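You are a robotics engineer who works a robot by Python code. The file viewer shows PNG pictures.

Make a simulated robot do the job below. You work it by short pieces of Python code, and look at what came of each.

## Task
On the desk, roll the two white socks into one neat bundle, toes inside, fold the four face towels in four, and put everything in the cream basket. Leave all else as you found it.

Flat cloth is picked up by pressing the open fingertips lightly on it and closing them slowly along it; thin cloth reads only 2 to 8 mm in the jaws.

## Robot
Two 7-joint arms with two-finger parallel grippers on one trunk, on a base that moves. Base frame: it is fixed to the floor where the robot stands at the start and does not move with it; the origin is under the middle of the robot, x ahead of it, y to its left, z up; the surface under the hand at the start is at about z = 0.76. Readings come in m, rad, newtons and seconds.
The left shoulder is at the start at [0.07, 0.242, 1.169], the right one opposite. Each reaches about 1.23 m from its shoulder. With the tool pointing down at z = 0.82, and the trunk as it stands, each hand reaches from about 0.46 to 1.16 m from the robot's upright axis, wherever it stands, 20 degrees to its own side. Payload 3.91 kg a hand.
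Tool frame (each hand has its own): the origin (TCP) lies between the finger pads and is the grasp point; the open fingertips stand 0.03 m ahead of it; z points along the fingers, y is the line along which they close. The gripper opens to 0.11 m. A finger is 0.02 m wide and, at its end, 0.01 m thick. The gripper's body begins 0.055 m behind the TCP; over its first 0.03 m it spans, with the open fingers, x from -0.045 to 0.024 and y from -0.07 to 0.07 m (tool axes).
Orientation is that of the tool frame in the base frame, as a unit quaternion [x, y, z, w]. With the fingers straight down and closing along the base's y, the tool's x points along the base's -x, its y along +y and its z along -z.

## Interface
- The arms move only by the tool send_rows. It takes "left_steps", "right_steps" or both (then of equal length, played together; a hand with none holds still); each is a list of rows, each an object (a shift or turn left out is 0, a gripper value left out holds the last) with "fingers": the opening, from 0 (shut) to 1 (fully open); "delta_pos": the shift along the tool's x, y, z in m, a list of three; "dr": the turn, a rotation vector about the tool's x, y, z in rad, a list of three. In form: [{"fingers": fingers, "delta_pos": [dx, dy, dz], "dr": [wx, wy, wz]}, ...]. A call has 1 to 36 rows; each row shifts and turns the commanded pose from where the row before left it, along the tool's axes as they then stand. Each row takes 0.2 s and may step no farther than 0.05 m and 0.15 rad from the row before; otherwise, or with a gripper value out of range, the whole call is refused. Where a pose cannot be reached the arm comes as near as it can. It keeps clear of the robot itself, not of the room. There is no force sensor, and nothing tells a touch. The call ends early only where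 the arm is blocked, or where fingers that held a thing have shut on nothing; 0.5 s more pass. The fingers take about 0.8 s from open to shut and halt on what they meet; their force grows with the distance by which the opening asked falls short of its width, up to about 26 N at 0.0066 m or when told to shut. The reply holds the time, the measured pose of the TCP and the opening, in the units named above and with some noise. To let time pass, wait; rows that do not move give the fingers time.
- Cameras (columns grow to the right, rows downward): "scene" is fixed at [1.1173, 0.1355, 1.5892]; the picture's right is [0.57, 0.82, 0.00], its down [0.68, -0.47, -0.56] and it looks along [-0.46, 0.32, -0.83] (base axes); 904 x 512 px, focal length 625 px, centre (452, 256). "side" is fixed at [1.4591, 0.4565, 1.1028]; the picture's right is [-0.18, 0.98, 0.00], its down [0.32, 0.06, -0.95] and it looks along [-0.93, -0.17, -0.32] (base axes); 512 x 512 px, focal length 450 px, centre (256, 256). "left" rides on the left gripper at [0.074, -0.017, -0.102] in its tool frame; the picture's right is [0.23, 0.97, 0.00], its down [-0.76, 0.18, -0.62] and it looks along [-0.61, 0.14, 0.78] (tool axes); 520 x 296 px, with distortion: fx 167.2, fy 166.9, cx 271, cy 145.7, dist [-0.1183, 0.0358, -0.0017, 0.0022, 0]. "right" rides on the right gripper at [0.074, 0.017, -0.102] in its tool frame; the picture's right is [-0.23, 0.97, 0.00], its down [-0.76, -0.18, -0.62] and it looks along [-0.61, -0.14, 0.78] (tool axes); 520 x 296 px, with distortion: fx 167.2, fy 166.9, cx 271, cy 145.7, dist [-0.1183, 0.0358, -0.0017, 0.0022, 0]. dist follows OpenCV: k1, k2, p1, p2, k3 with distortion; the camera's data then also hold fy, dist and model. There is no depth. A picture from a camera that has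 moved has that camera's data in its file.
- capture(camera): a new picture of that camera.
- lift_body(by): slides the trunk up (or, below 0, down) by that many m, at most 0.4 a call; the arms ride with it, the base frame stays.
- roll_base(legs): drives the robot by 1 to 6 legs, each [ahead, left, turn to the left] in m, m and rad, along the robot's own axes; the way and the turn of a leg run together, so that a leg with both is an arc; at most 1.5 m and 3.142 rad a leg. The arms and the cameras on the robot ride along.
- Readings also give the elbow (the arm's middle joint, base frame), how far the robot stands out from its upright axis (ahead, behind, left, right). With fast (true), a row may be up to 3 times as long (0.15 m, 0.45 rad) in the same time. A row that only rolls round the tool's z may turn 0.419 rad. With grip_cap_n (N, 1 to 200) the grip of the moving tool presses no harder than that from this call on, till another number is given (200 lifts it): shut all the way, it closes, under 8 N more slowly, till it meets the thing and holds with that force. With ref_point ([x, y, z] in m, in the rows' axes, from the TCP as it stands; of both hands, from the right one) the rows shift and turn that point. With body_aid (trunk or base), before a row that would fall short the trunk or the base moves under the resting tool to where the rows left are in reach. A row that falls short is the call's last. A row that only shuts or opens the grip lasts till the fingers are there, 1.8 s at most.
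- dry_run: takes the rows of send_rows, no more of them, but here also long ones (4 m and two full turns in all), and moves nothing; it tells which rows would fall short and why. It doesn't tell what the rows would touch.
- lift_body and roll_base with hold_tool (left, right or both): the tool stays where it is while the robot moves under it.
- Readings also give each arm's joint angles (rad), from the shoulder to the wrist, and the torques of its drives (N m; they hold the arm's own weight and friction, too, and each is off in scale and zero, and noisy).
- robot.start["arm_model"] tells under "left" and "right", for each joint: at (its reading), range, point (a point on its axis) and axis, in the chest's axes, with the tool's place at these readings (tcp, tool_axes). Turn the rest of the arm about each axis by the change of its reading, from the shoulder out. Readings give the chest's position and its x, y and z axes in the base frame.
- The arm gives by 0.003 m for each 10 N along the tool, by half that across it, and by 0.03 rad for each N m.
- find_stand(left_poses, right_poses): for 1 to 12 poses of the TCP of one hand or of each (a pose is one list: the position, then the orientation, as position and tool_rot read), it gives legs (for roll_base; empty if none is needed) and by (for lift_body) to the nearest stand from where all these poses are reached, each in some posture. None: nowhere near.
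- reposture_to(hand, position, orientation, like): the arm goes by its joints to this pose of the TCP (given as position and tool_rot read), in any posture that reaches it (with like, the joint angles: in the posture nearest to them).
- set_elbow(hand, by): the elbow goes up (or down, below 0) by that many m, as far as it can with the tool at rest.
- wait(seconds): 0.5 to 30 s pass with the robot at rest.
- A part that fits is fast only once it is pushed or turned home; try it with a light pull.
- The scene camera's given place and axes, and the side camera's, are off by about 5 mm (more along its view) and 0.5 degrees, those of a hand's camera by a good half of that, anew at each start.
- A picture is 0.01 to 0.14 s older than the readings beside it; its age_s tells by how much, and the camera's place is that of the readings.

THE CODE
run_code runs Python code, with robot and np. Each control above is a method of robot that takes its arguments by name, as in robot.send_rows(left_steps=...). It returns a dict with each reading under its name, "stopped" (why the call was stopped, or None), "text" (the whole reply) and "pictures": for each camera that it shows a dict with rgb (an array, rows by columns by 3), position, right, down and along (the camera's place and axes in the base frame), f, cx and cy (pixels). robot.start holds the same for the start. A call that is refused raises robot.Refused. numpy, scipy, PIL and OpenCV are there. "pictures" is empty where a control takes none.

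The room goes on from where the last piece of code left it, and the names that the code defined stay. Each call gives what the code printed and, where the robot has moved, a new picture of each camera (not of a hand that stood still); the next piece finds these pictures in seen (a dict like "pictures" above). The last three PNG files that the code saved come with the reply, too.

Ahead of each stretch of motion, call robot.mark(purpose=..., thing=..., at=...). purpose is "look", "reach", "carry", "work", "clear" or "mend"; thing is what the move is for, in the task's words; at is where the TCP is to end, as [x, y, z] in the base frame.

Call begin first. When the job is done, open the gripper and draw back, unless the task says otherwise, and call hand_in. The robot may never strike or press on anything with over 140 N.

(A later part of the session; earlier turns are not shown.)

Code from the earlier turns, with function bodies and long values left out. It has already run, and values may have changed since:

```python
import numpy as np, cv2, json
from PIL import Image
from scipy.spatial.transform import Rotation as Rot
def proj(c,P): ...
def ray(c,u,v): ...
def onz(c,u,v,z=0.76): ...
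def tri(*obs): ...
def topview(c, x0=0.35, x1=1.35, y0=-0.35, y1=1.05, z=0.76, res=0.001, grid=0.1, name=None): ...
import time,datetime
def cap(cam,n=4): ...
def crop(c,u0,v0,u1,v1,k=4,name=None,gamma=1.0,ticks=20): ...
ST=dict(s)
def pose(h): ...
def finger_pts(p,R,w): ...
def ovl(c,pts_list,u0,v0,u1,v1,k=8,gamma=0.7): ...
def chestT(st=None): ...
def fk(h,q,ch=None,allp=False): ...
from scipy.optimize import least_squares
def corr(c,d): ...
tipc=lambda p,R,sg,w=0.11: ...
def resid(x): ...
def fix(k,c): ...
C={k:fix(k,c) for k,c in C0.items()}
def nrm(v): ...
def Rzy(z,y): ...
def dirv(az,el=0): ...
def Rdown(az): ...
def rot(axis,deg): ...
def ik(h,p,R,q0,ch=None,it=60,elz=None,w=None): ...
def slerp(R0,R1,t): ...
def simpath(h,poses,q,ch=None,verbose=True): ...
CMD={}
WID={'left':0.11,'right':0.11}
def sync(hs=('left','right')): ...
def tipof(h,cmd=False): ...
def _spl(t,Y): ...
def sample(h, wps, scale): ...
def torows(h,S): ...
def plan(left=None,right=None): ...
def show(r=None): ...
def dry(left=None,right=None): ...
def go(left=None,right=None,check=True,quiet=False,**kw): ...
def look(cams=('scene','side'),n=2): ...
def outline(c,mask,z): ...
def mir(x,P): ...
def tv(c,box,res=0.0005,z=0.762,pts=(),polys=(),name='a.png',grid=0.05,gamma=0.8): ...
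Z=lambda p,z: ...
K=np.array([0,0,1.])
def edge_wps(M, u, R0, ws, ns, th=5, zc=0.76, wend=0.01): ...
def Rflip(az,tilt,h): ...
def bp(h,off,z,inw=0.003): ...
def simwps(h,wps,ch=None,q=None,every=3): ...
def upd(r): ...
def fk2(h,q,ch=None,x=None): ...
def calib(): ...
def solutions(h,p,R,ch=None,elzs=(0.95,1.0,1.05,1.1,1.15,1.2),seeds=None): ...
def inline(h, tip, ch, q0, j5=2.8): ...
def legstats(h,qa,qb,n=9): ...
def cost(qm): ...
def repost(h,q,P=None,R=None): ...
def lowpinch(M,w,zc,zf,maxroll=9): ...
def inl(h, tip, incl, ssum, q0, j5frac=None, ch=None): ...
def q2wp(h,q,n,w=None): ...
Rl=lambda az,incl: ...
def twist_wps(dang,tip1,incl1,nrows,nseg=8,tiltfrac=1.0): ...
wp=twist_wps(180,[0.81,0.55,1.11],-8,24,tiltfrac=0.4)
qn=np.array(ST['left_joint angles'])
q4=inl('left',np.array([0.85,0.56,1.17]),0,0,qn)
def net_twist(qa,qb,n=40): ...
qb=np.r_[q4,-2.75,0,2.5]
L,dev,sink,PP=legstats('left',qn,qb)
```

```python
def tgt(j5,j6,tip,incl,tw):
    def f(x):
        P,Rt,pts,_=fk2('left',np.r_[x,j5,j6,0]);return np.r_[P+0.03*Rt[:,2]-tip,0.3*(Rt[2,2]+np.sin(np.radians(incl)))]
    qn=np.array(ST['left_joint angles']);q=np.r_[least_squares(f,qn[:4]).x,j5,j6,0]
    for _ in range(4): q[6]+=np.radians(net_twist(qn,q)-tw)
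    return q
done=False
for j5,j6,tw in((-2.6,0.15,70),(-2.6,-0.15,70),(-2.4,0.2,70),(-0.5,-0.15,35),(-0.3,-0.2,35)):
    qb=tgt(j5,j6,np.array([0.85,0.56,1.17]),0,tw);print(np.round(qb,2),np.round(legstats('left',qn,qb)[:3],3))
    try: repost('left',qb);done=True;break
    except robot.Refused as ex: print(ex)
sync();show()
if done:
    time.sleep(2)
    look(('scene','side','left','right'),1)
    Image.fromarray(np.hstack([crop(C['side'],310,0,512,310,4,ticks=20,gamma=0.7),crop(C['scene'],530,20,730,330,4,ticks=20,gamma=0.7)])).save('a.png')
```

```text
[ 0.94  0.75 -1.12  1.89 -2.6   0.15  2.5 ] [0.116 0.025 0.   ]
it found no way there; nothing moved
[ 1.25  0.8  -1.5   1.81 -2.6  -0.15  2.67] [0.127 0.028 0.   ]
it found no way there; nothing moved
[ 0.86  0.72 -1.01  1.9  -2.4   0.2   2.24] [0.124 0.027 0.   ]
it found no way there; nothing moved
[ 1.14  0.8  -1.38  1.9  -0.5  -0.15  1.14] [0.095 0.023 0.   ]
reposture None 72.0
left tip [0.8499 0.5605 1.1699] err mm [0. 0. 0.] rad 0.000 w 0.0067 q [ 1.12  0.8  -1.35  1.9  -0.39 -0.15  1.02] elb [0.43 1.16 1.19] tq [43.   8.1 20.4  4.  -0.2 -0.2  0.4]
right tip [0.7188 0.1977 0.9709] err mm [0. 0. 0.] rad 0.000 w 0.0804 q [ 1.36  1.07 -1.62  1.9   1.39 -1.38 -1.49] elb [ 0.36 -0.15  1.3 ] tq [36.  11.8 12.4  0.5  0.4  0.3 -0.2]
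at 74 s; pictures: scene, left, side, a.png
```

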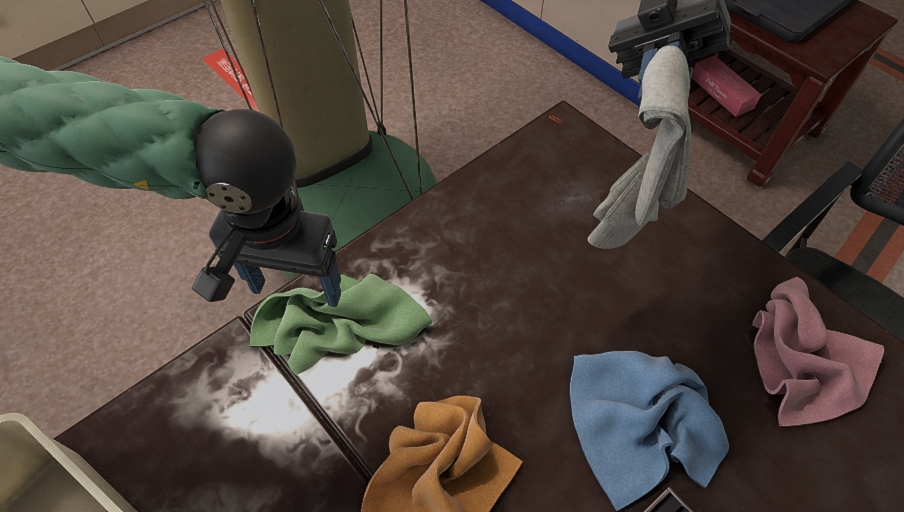

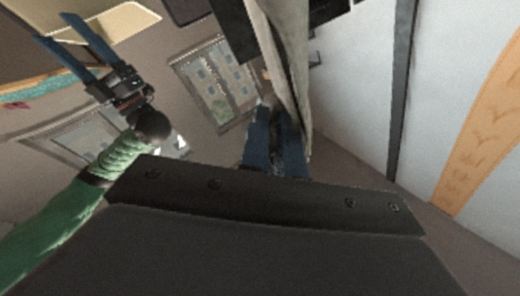

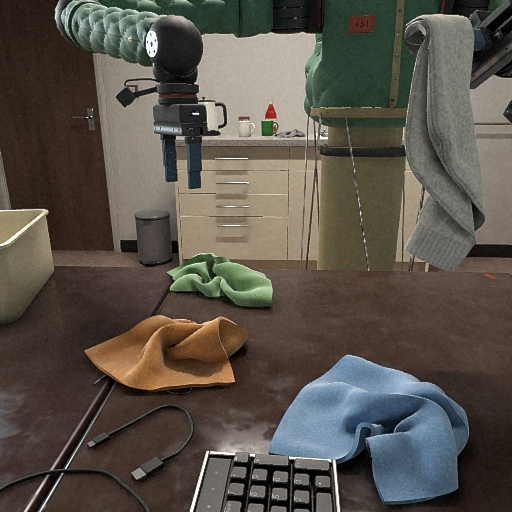

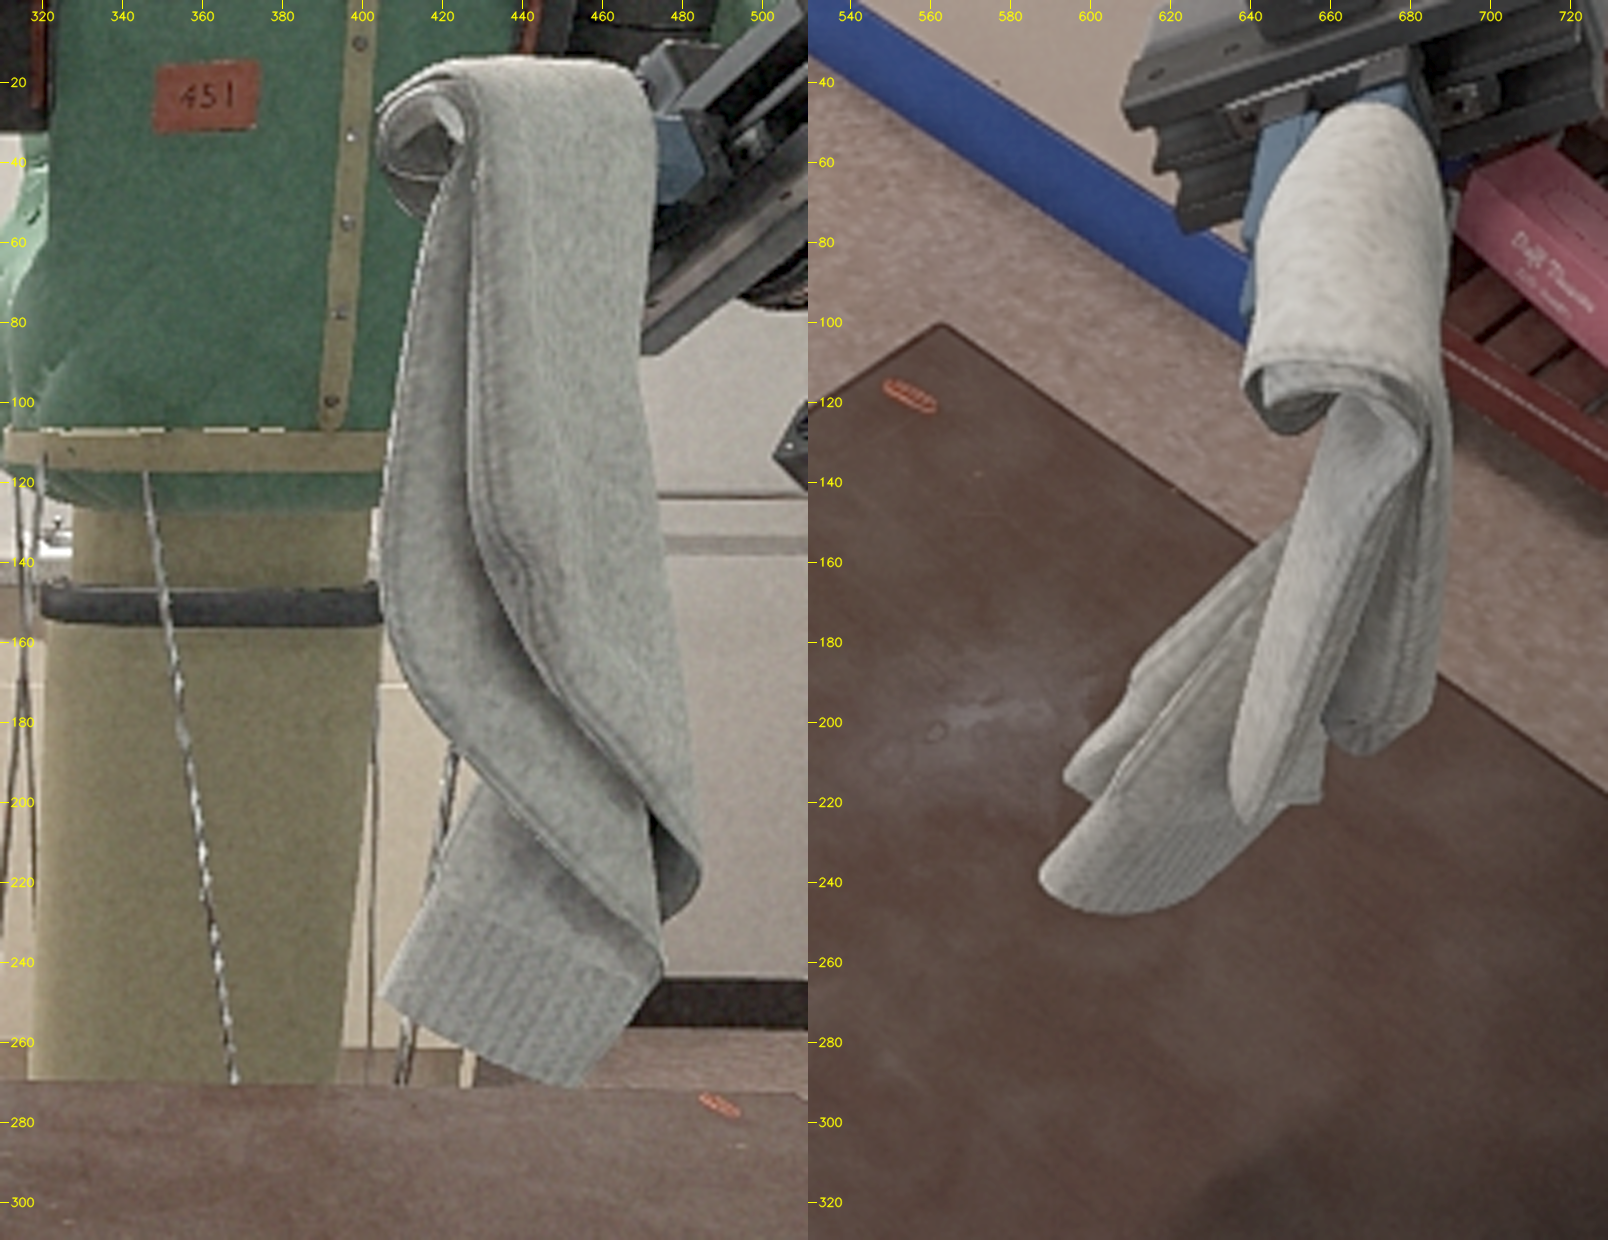

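```python
qn=np.array(ST['left_joint angles']);done=False
for j5,j6,tw in((-2.65,0.12,35),(-2.6,-0.15,35),(-2.4,0.2,35),(-2.2,0.2,30)):
    qb=tgt(j5,j6,np.array([0.85,0.56,1.16]),12,tw);print(np.round(qb,2),np.round(legstats('left',qn,qb)[:3],3))
    try: repost('left',qb);done=True;break
    except robot.Refused as ex: print(ex)
sync();show()
if done:
    time.sleep(2)
    look(('scene','side','left','right'),1)
    Image.fromarray(np.hstack([crop(C['side'],310,0,512,310,4,ticks=20,gamma=0.7),crop(C['scene'],530,20,730,330,4,ticks=20,gamma=0.7)])).save('a.png')
```

```text
[ 1.38  0.81 -1.61  1.89 -2.65  0.12  2.82] [0.064 0.026 0.001]
it found no way there; nothing moved
[ 1.6   0.78 -1.88  1.81 -2.6  -0.15  2.87] [0.047 0.021 0.   ]
reposture None 79.5
left tip [0.8494 0.56   1.1605] err mm [0. 0. 0.] rad 0.000 w 0.0066 q [ 1.63  0.77 -1.93  1.81 -2.44 -0.16  2.74] elb [0.48 1.15 1.37] tq [45.  -2.7 19.7 -1.4  0.1 -0.7  0.4]
right tip [0.7187 0.1977 0.971 ] err mm [0. 0. 0.] rad 0.000 w 0.0804 q [ 1.36  1.07 -1.62  1.91  1.39 -1.38 -1.49] elb [ 0.36 -0.15  1.3 ] tq [35.5 10.5 12.9  0.4  0.4  0.2  0. ]
at 80 s; pictures: scene, left, side, a.png
```

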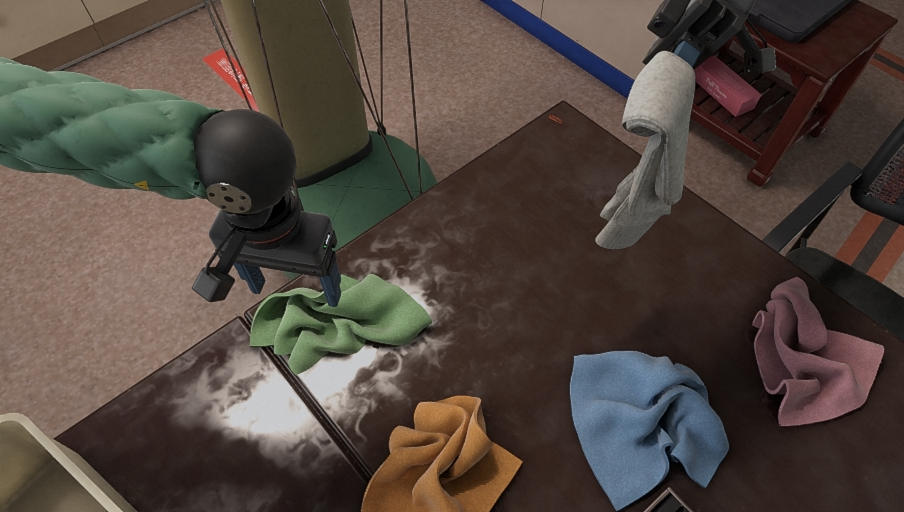

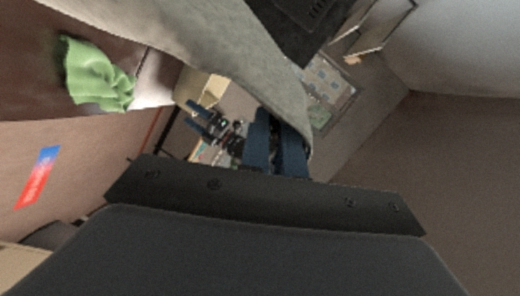

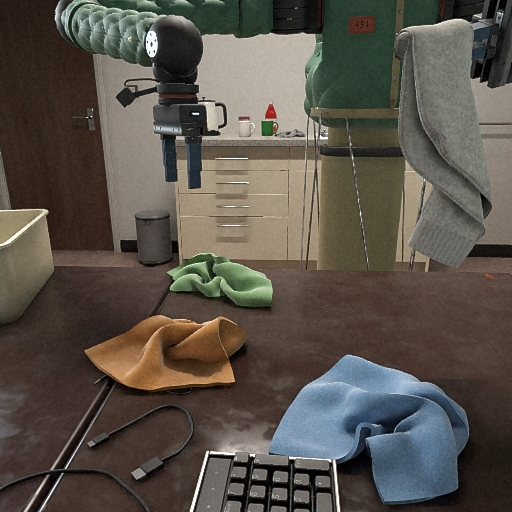

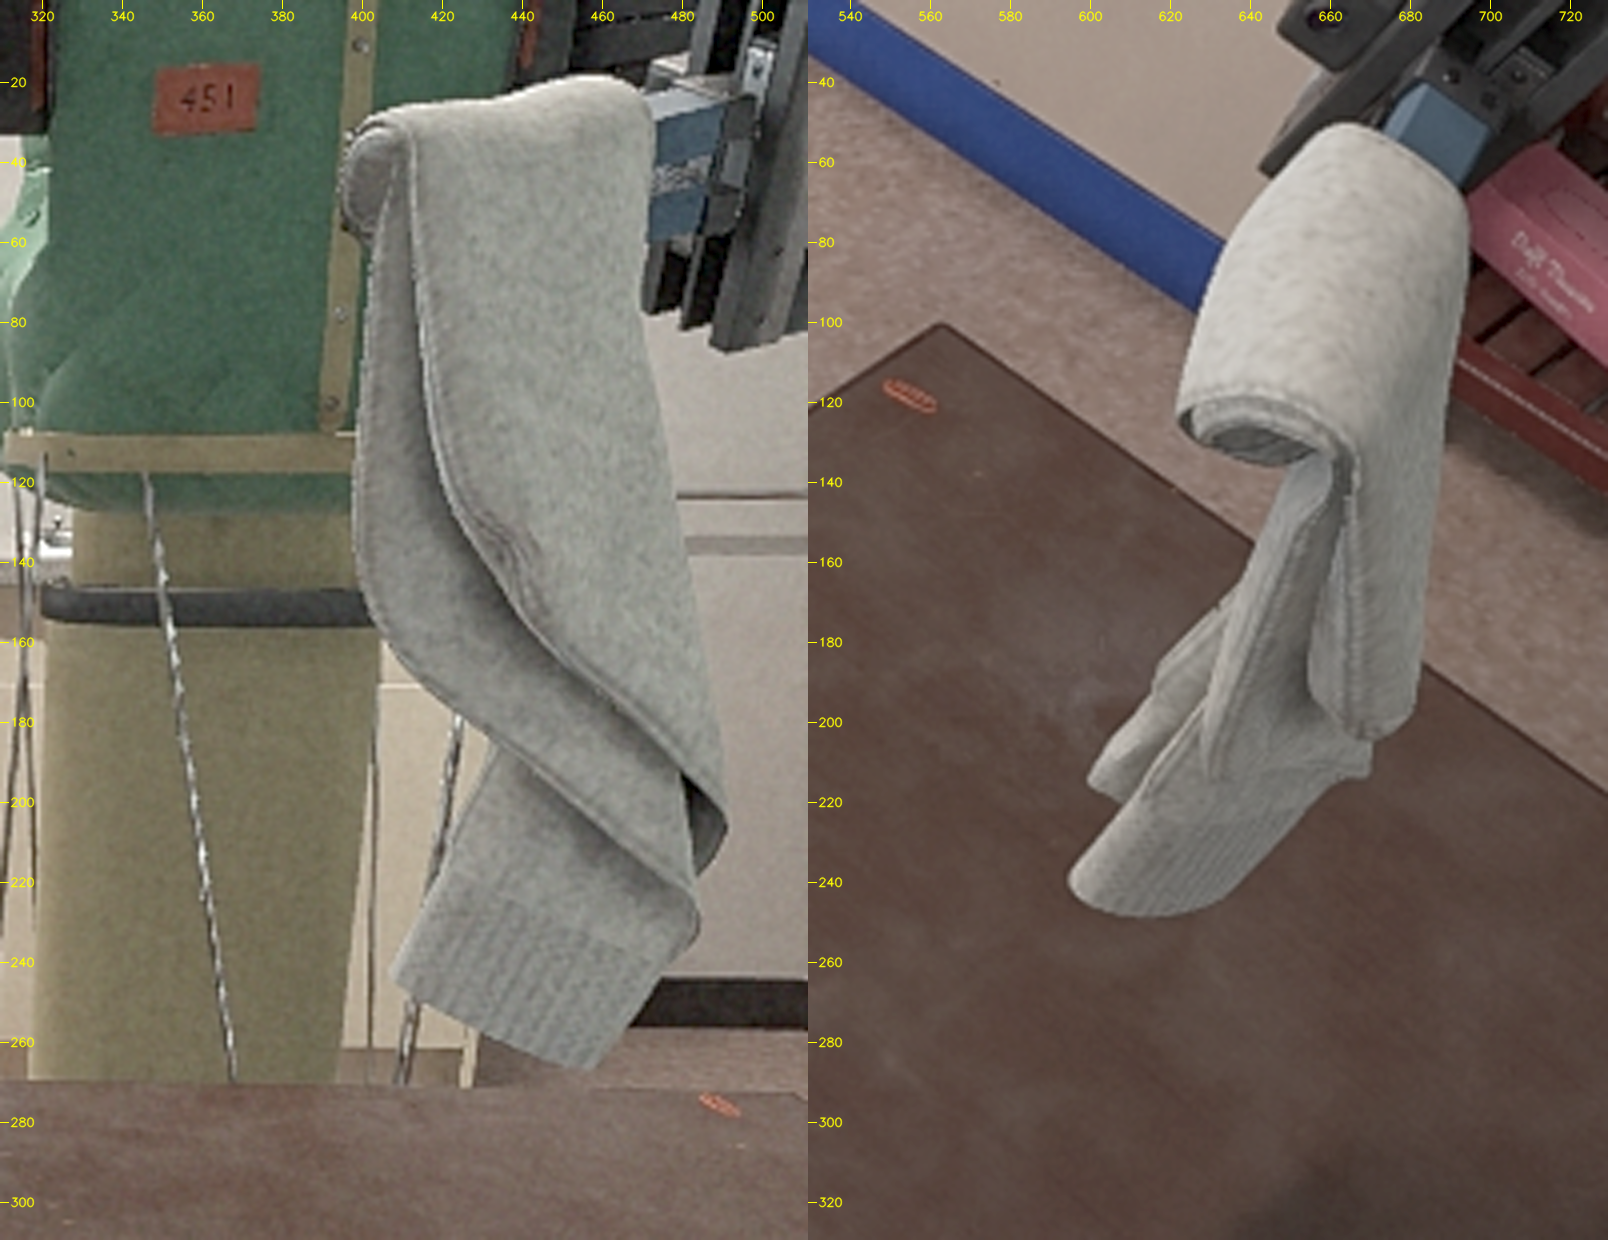

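```python
time.sleep(2);look(('scene','side','left','right'),2)
Image.fromarray(np.hstack([crop(C['side'],380,130,512,290,6,ticks=10,gamma=0.7),crop(C['scene'],575,130,705,290,6,ticks=10,gamma=0.7)])).save('a.png')
crop(C['left'],0,0,400,200,4,'b.png',gamma=0.7)
for n,a,b in(('Bi',(407,242),(595,240)),('Bo',(457,266),(632,245)),('Bf',(484,228),(670,212)),('Af',(491,206),(680,195)),('Bheel',(402,155),(629,208))):
    P,res=tri((C['side'],*a),(C['scene'],*b));print(n,np.round(P,3),res,np.round(proj(C['left'],P)))
d=ray(C['scene'],599,215)
for z in(0.92,0.94,0.96,0.98): 
    P=onz(C['scene'],599,215,z);print(np.round(P,3),np.round(proj(C['side'],P)),np.round(proj(C['left'],P)))
```

```text
Bi [0.831 0.562 0.917] [0.0003 0.0003] [-194. -185.]
Bo [0.854 0.621 0.891] [0.0058 0.0058] [-52934. -41807.]
Bf [0.867 0.648 0.952] [0.0006 0.0006] [-189238. -170829.]
Af [0.867 0.653 0.981] [0.0017 0.0017] [-75382. -69972.]
Bheel [0.874 0.539 1.043] [0.0022 0.0022] [185.  26.]
[0.804 0.592 0.92 ] [426. 236.] [-1037.  -556.]
[0.814 0.578 0.94 ] [419. 224.] [-214. -140.]
[0.823 0.565 0.96 ] [411. 211.] [  6. -27.]
[0.833 0.551 0.98 ] [404. 198.] [87. 11.]
at 80 s; pictures: a.png, b.png
```

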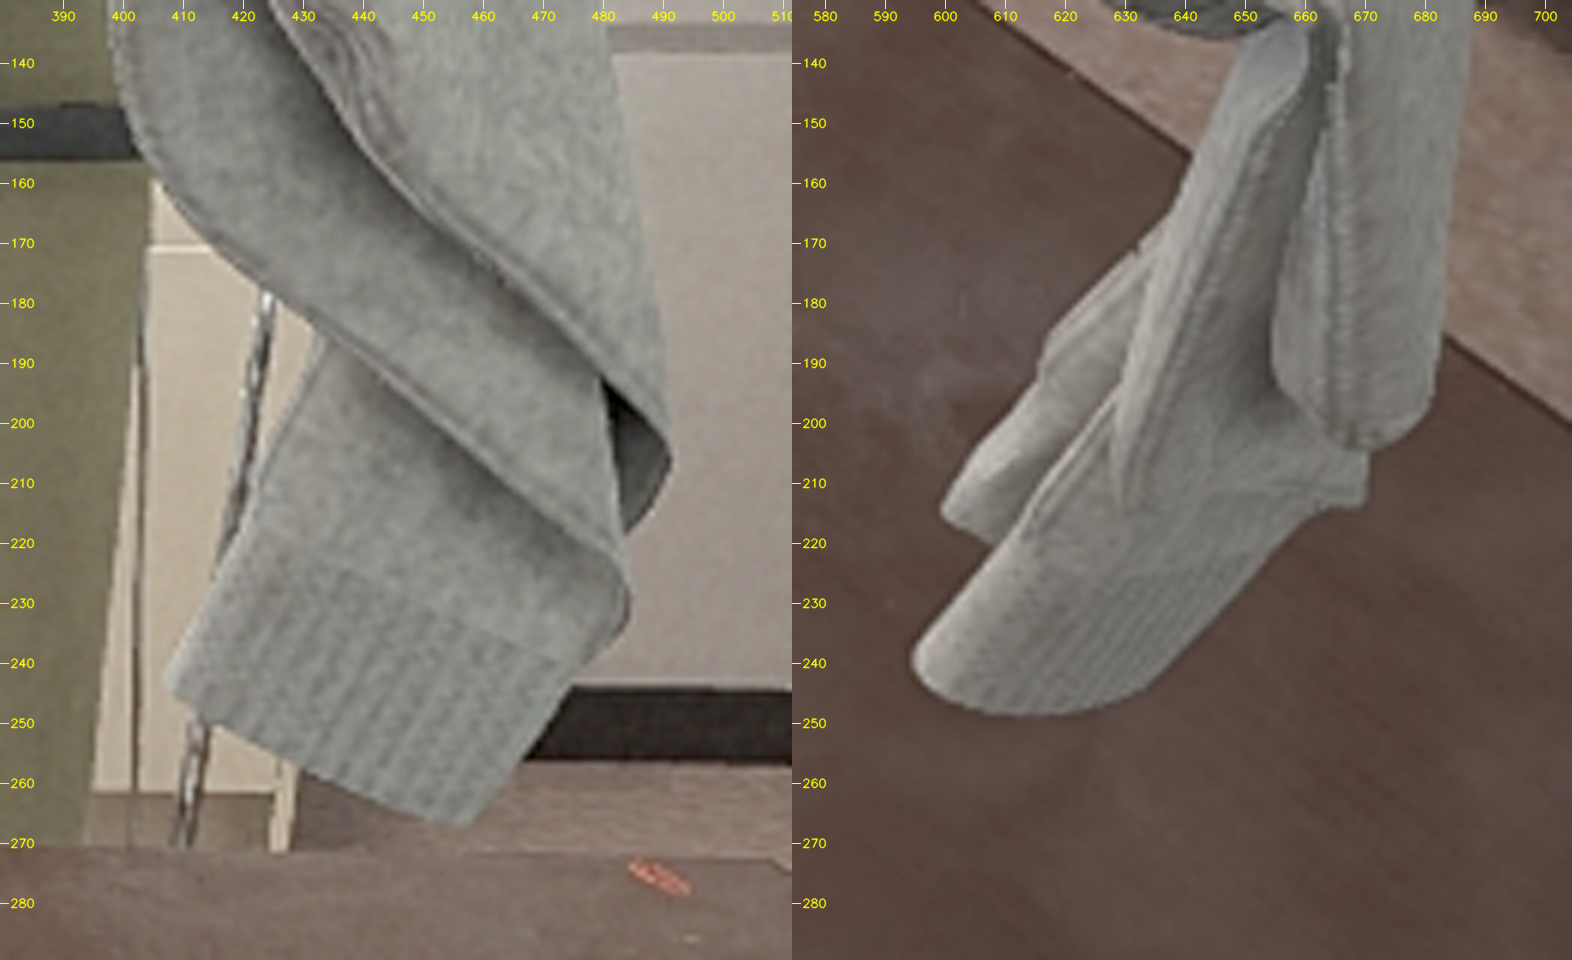

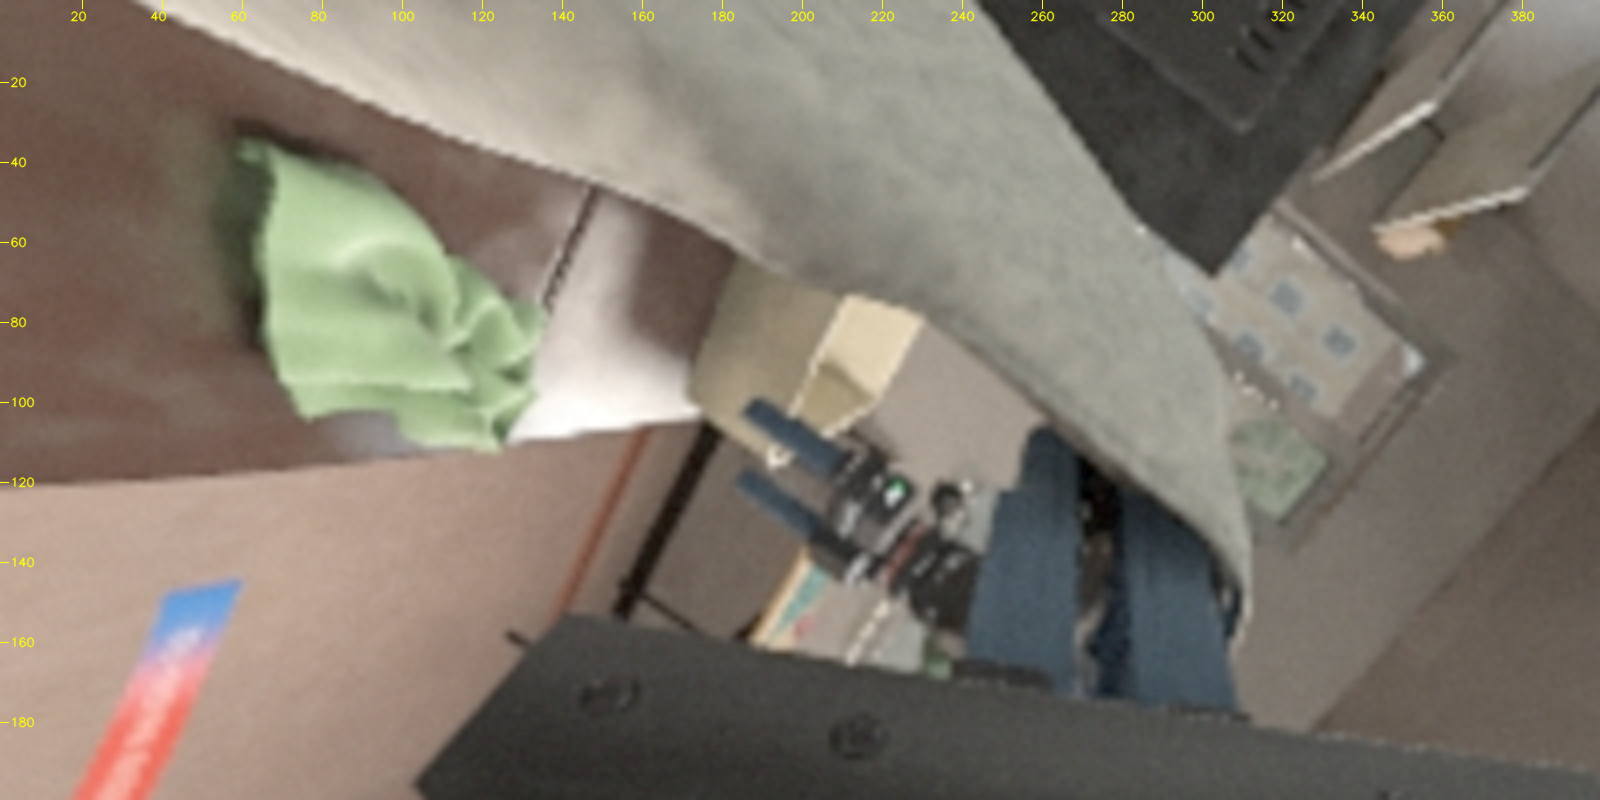

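```python
G0=np.array([0.838,0.617,0.950]);zg=dirv(66,20);Q0=np.array([0.812,0.581,0.936])
l0=nrm([-0.013,-0.027,-0.061]);n0=np.array([-0.023,-0.059,0.026]);n0=nrm(n0-(n0@l0)*l0)
F0=np.c_[l0,n0,np.cross(l0,n0)]
def mframe(tip,zm):
    sp=nrm(np.cross(K,zm));up=np.cross(zm,sp);return tip-0.06*zm,sp,up
def helper_pose(tip,zm,phi,L,twleft,Rg,r=0.027,lean=4):
    E,sp,up=mframe(tip,zm);c,s_=np.cos(np.radians(phi)),np.sin(np.radians(phi))
    e=c*sp-s_*up;l=-c*up-s_*sp
    l=nrm(l+np.tan(np.radians(lean))*zm);n=nrm(-zm+(zm@l)*l)
    F=rot(l,twleft)@np.c_[l,n,np.cross(l,n)]
    Rw=F@F0.T;Q=E+r*e+L*l
    return Q+Rw@(G0-Q0),Rw@Rg
tipm=tipof('left');Rm0=CMD['left'][1];zm0=Rm0[:,2];print(tipm,zm0,np.degrees(np.arctan2(zm0[1],zm0[0])))
def alignz(R,z):
    ax=np.cross(R[:,2],z);n=np.linalg.norm(ax)
    return R if n<1e-9 else Rot.from_rotvec(ax/n*np.arctan2(n,R[:,2]@z)).as_matrix()@R
tip1=np.array([0.88,0.52,1.06]);zm1=dirv(-45,-12)
for sg in(1,-1):
    Rg=Rzy(zg,sg*dirv(156));print('camera dir',np.round(Rg[:,0],2))
    wr=[(10,G0-0.11*dirv(66)+[0,0,0.005],Rg,0.07),(4,G0,Rg,0.07)];wl=[(14,None,None,0)]
    for t,phi,tw in((0.25,32,-100),(0.5,48,-65),(0.75,64,-30),(1,80,0)):
        tp=tipm+(tip1-tipm)*t;zm=nrm(zm0+(zm1-zm0)*t)
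        p,R=helper_pose(tp,zm,phi,0.243-0.027*np.radians(phi),tw,Rg);wr.append((5,p,R,0));wl.append((5,tp,alignz(Rm0,zm),0))
        print('  ',np.round(p,3),np.round(R[:,2],2),np.round(R[:,0],2),np.degrees(Rot.from_matrix(R@wr[-2][2].T).magnitude()))
    simwps('right',wr,every=5)
simwps('left',wl[1:],every=5)
```

```text
[0.84943254 0.55996497 1.16048554] [ 0.39441789 -0.89450093 -0.21048187] -66.20557864912467
camera dir [ 0.14  0.31 -0.94]
   [0.771 0.597 0.951] [0.79 0.55 0.27] [ 0.09  0.33 -0.94] 30.237224673409994
   [0.746 0.529 0.956] [ 0.94  0.33 -0.02] [ 0.05 -0.19 -0.98] 34.23173579016619
   [0.737 0.466 0.982] [ 0.99  0.1  -0.08] [ 0.02 -0.71 -0.71] 35.39761957334594
   [0.746 0.421 1.018] [1.   0.07 0.02] [ 0.07 -0.97 -0.23] 32.48714350064282
right 4 [0.75 0.32 0.98] [ 0.96  1.03 -1.31  1.72  2.37 -0.79 -1.79] err 0.000 elb [ 0.34 -0.14  1.18]
right 9 [0.78 0.49 0.94] [ 0.39  0.53 -0.73  1.57  2.86 -0.64 -2.13] err 0.000 elb [0.29 0.06 0.92]
right 14 [0.82 0.59 0.94] [ 0.46  0.36 -0.77  1.46  2.83 -0.56 -2.17] err 0.000 elb [0.33 0.14 0.91]
right 19 [0.74 0.57 0.95] [ 0.1   0.21 -0.52  1.83  2.77  0.03 -2.4 ] err 0.000 elb [0.16 0.21 0.83]
right 24 [0.71 0.51 0.96] [ 0.09  0.33 -0.58  2.03  2.6   0.55 -2.63] err 0.000 elb [0.16 0.15 0.84]
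right 29 [0.71 0.45 0.99] [ 0.16  0.47 -0.67  2.11  2.45  0.84 -2.98] err 0.000 elb [0.19 0.08 0.87]
right 33 [0.72 0.42 1.02] [ 0.5   0.75 -1.07  2.13  2.38  1.08 -3.  ] err 0.000 elb [ 0.3  -0.04  1.  ]
camera dir [-0.14 -0.31  0.94]
   [0.771 0.597 0.951] [0.79 0.55 0.27] [-0.09 -0.33  0.94] 30.237224673409994
   [0.746 0.529 0.956] [ 0.94  0.33 -0.02] [-0.05  0.19  0.98] 34.23173579016619
   [0.737 0.466 0.982] [ 0.99  0.1  -0.08] [-0.02  0.71  0.71] 35.39761957334594
   [0.746 0.421 1.018] [1.   0.07 0.02] [-0.07  0.97  0.23] 32.48714350064282
right 4 [0.73 0.33 0.98] [ 0.91  1.11 -1.44  2.09 -0.13 -0.45 -1.22] err 0.000 elb [ 0.3  -0.16  1.19]
right 9 [0.78 0.49 0.94] [ 0.22  0.24 -0.3   1.57 -0.94  0.85 -1.7 ] err 0.000 elb [0.23 0.19 0.85]
right 14 [0.82 0.59 0.94] [ 0.3   0.11 -0.36  1.46 -1.    0.77 -1.74] err 0.000 elb [0.27 0.26 0.85]
right 19 [0.74 0.57 0.95] [ 0.13  0.26 -0.58  1.83 -1.22 -0.08 -1.51] err 0.000 elb [0.18 0.19 0.84]
right 24 [0.71 0.51 0.96] [ 0.4   0.61 -1.01  2.03 -0.74 -0.81 -2.09] err 0.000 elb [0.28 0.02 0.94]
right 29 [0.71 0.45 0.99] [ 0.51  0.71 -1.12  2.11 -0.7  -1.11 -2.61] err 0.000 elb [ 0.31 -0.02  0.98]
right 33 [0.72 0.42 1.02] [ 0.61  0.79 -1.2   2.13 -0.75 -1.15 -2.93] err 0.000 elb [ 0.33 -0.05  1.03]
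left 4 [0.84 0.58 1.14] [ 1.44  0.77 -1.72  1.82 -2.45 -0.    2.64] err 0.000 elb [0.48 1.15 1.29]
left 9 [0.85 0.56 1.12] [ 1.23  0.75 -1.5   1.82 -2.55  0.15  2.61] err 0.000 elb [0.47 1.14 1.22]
left 14 [0.85 0.55 1.09] [ 1.06  0.7  -1.33  1.81 -2.69  0.27  2.62] err 0.000 elb [0.46 1.11 1.15]
left 19 [0.86 0.54 1.07] [ 0.93  0.64 -1.21  1.8  -2.83  0.37  2.64] err 0.000 elb [0.45 1.09 1.09]
at 80 s; pictures: none, as the robot has not moved
```

```python
Rg=Rzy(zg,dirv(156))
pg=G0-0.10*dirv(66)+[0,0,0.003]
robot.mark(purpose='reach',thing='white socks',at=list(G0-0.03*zg))
go(right=[(14,pg,Rg,0.075)])
look(('scene','side','right'),2)
im=crop(C['right'],100,0,440,200,4,gamma=0.7)
for P in(Q0,np.array([0.831,0.562,0.917]),G0):
    u_,v_=proj(C['right'],P);cv2.circle(im,(int((u_-100+.5)*4),int((v_+.5)*4)),5,(255,0,0),-1)
Image.fromarray(im).save('a.png')
Image.fromarray(np.hstack([crop(C['side'],330,130,512,290,5,ticks=10,gamma=0.7),crop(C['scene'],525,130,705,290,5,ticks=10,gamma=0.7)])).save('b.png')
```

```text
dry 19 rows: every row is in reach
left tip [0.8497 0.5623 1.1603] err mm [ 0.2  2.3 -0.3] rad 0.003 w 0.0066 q [ 1.63  0.77 -1.93  1.81 -2.44 -0.16  2.74] elb [0.48 1.15 1.37] tq [46.  -1.4 20.3 -0.1  0.1 -0.9  0.3]
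right tip [0.7976 0.5268 0.9534] err mm [0.2 1.1 0.6] rad 0.007 w 0.0743 q [ 0.29  0.36 -0.48  1.56  2.45 -0.73 -1.85] elb [0.25 0.13 0.88] tq [29.8 14.   3.5 17.   1.2 -0.1  0. ]
at 85 s; pictures: scene, right, side, a.png, b.png
```

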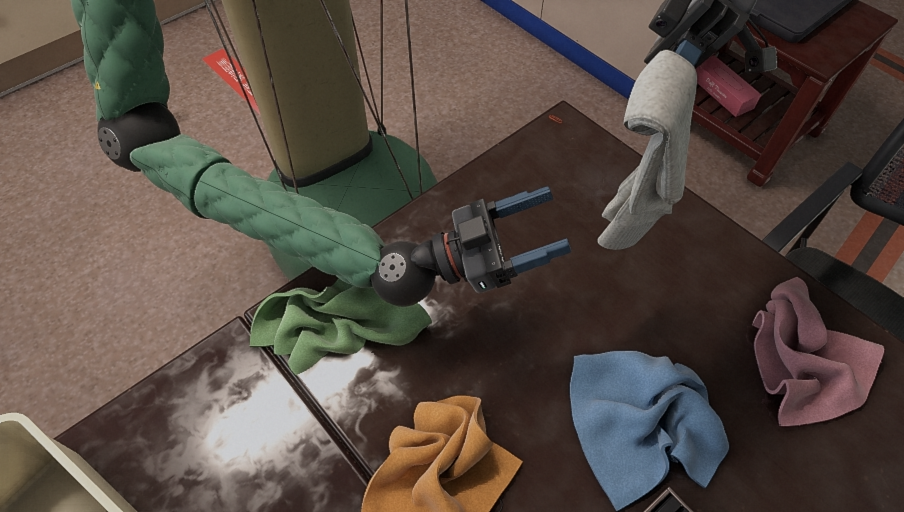

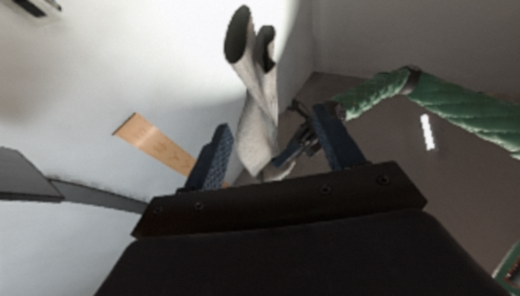

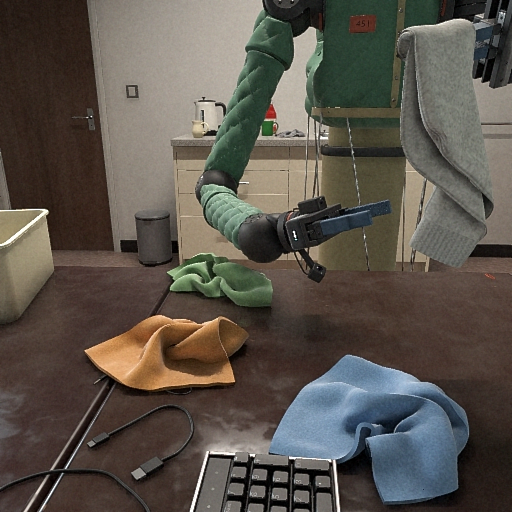

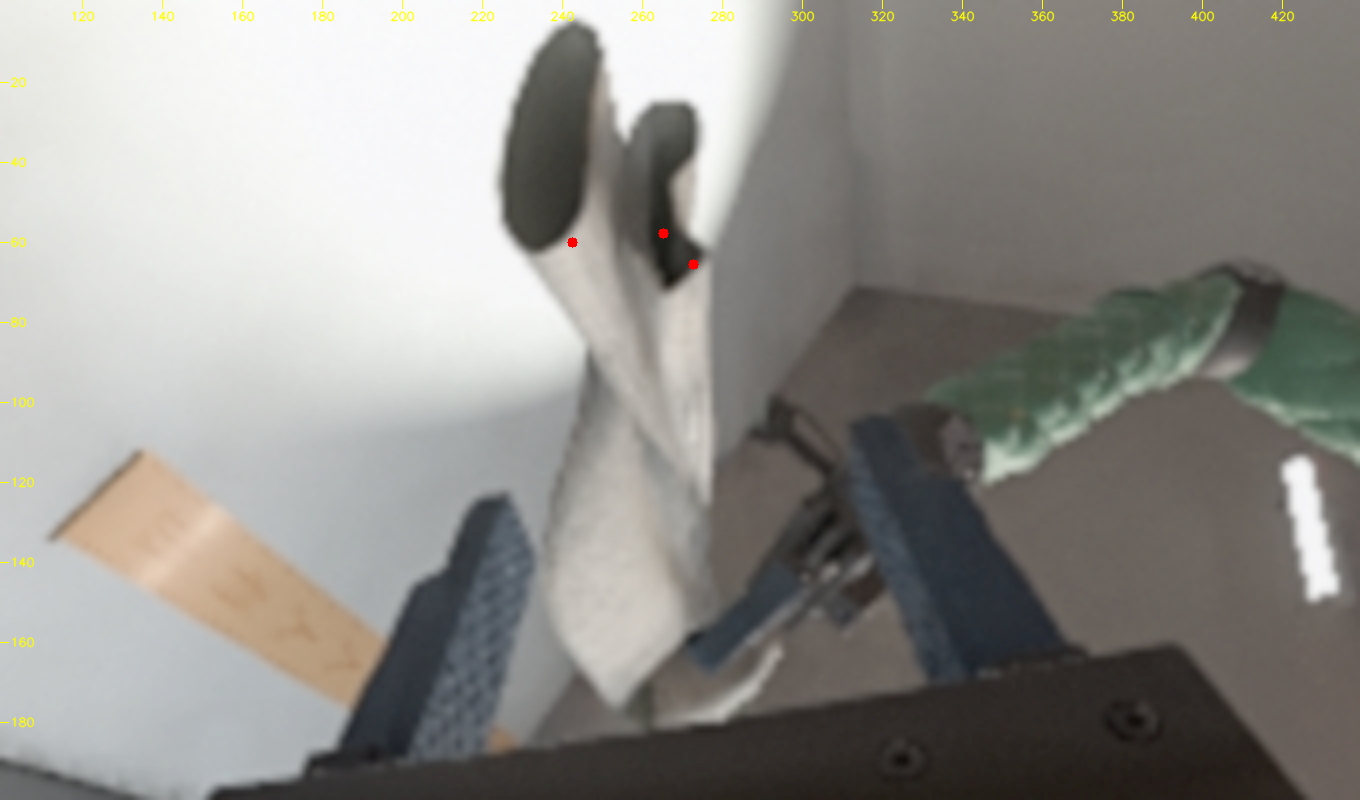

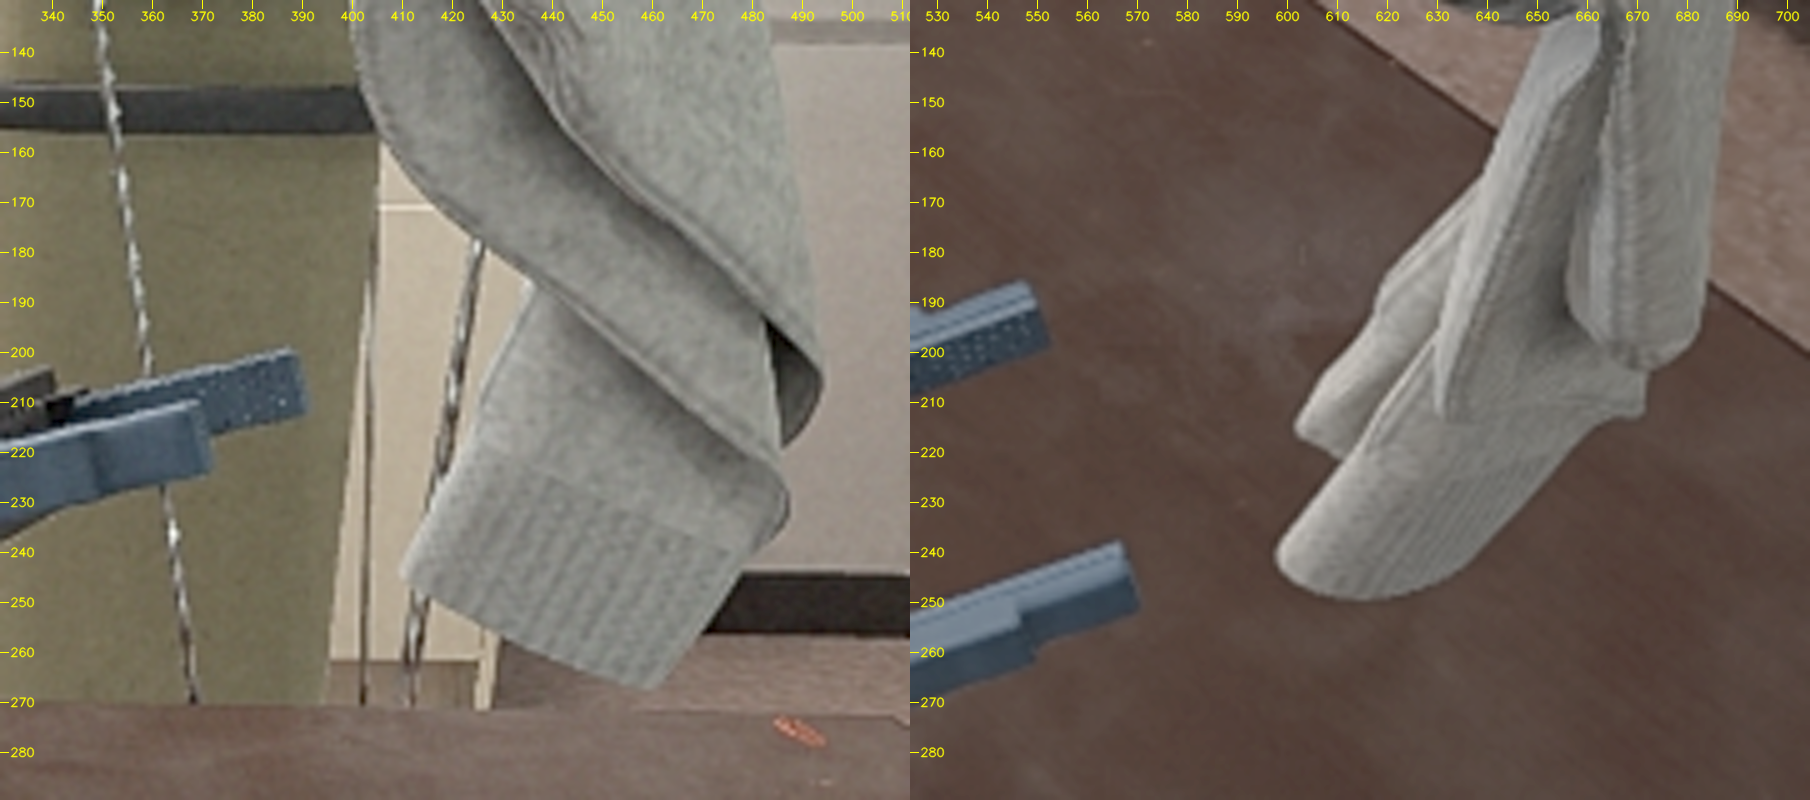

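```python
Q0,res=tri((C['right'],270,68),(C['scene'],602,215));print(Q0,res);print(tri((C['right'],233,61),(C['scene'],598,241),(C['side'],410,244)))
Q0=0.5*(Q0+np.array([0.812,0.583,0.936]))
G0=np.array([0.843,0.620,0.953])
go(right=[(2,pg+0.3*(G0-pg)+0.004*dirv(-24),None,0.085),(4,G0,None,0.085),(5,None,None,0.012)],grip_cap_n=12)
r=upd(robot.send_rows(right_steps=[{'fingers':0}]));WID['right']=0;print(r['stopped']);show()
look(('scene','side','right'),1)
Image.fromarray(np.hstack([crop(C['side'],330,100,512,290,5,ticks=10,gamma=0.7),crop(C['scene'],545,100,725,290,5,ticks=10,gamma=0.7)])).save('b.png')
```

```text
[0.81605902 0.58172656 0.93942975] [0.0003 0.0003]
(array([0.83853061, 0.56287596, 0.91760287]), array([0.0032, 0.0033, 0.0021]))
dry 11 rows: every row is in reach
left tip [0.8497 0.5622 1.1604] err mm [ 0.2  2.2 -0.2] rad 0.003 w 0.0066 q [ 1.63  0.77 -1.92  1.81 -2.44 -0.16  2.74] elb [0.48 1.15 1.37] tq [45.9 -1.9 18.9  0.3 -0.1 -0.8  0.5]
right tip [0.843  0.6209 0.9533] err mm [0.1 0.9 0.4] rad 0.005 w 0.0118 q [ 0.39  0.23 -0.55  1.42  2.42 -0.7  -1.89] elb [0.3  0.2  0.88] tq [34.   5.1  1.8 17.4  1.  -0.1 -0. ]
None
left tip [0.8498 0.5623 1.1603] err mm [ 0.3  2.3 -0.3] rad 0.003 w 0.0066 q [ 1.63  0.77 -1.92  1.81 -2.44 -0.16  2.74] elb [0.48 1.15 1.37] tq [46.  -2.  18.1  0.6  0.1 -0.7  0.3]
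right tip [0.8438 0.6212 0.9525] err mm [ 0.8  1.2 -0.3] rad 0.006 w 0.0046 q [ 0.39  0.23 -0.55  1.42  2.42 -0.7  -1.88] elb [0.3  0.2  0.88] tq [35.   4.4  3.1 17.6  1.1  0.   0. ]
at 92 s; pictures: scene, right, side, b.png
```

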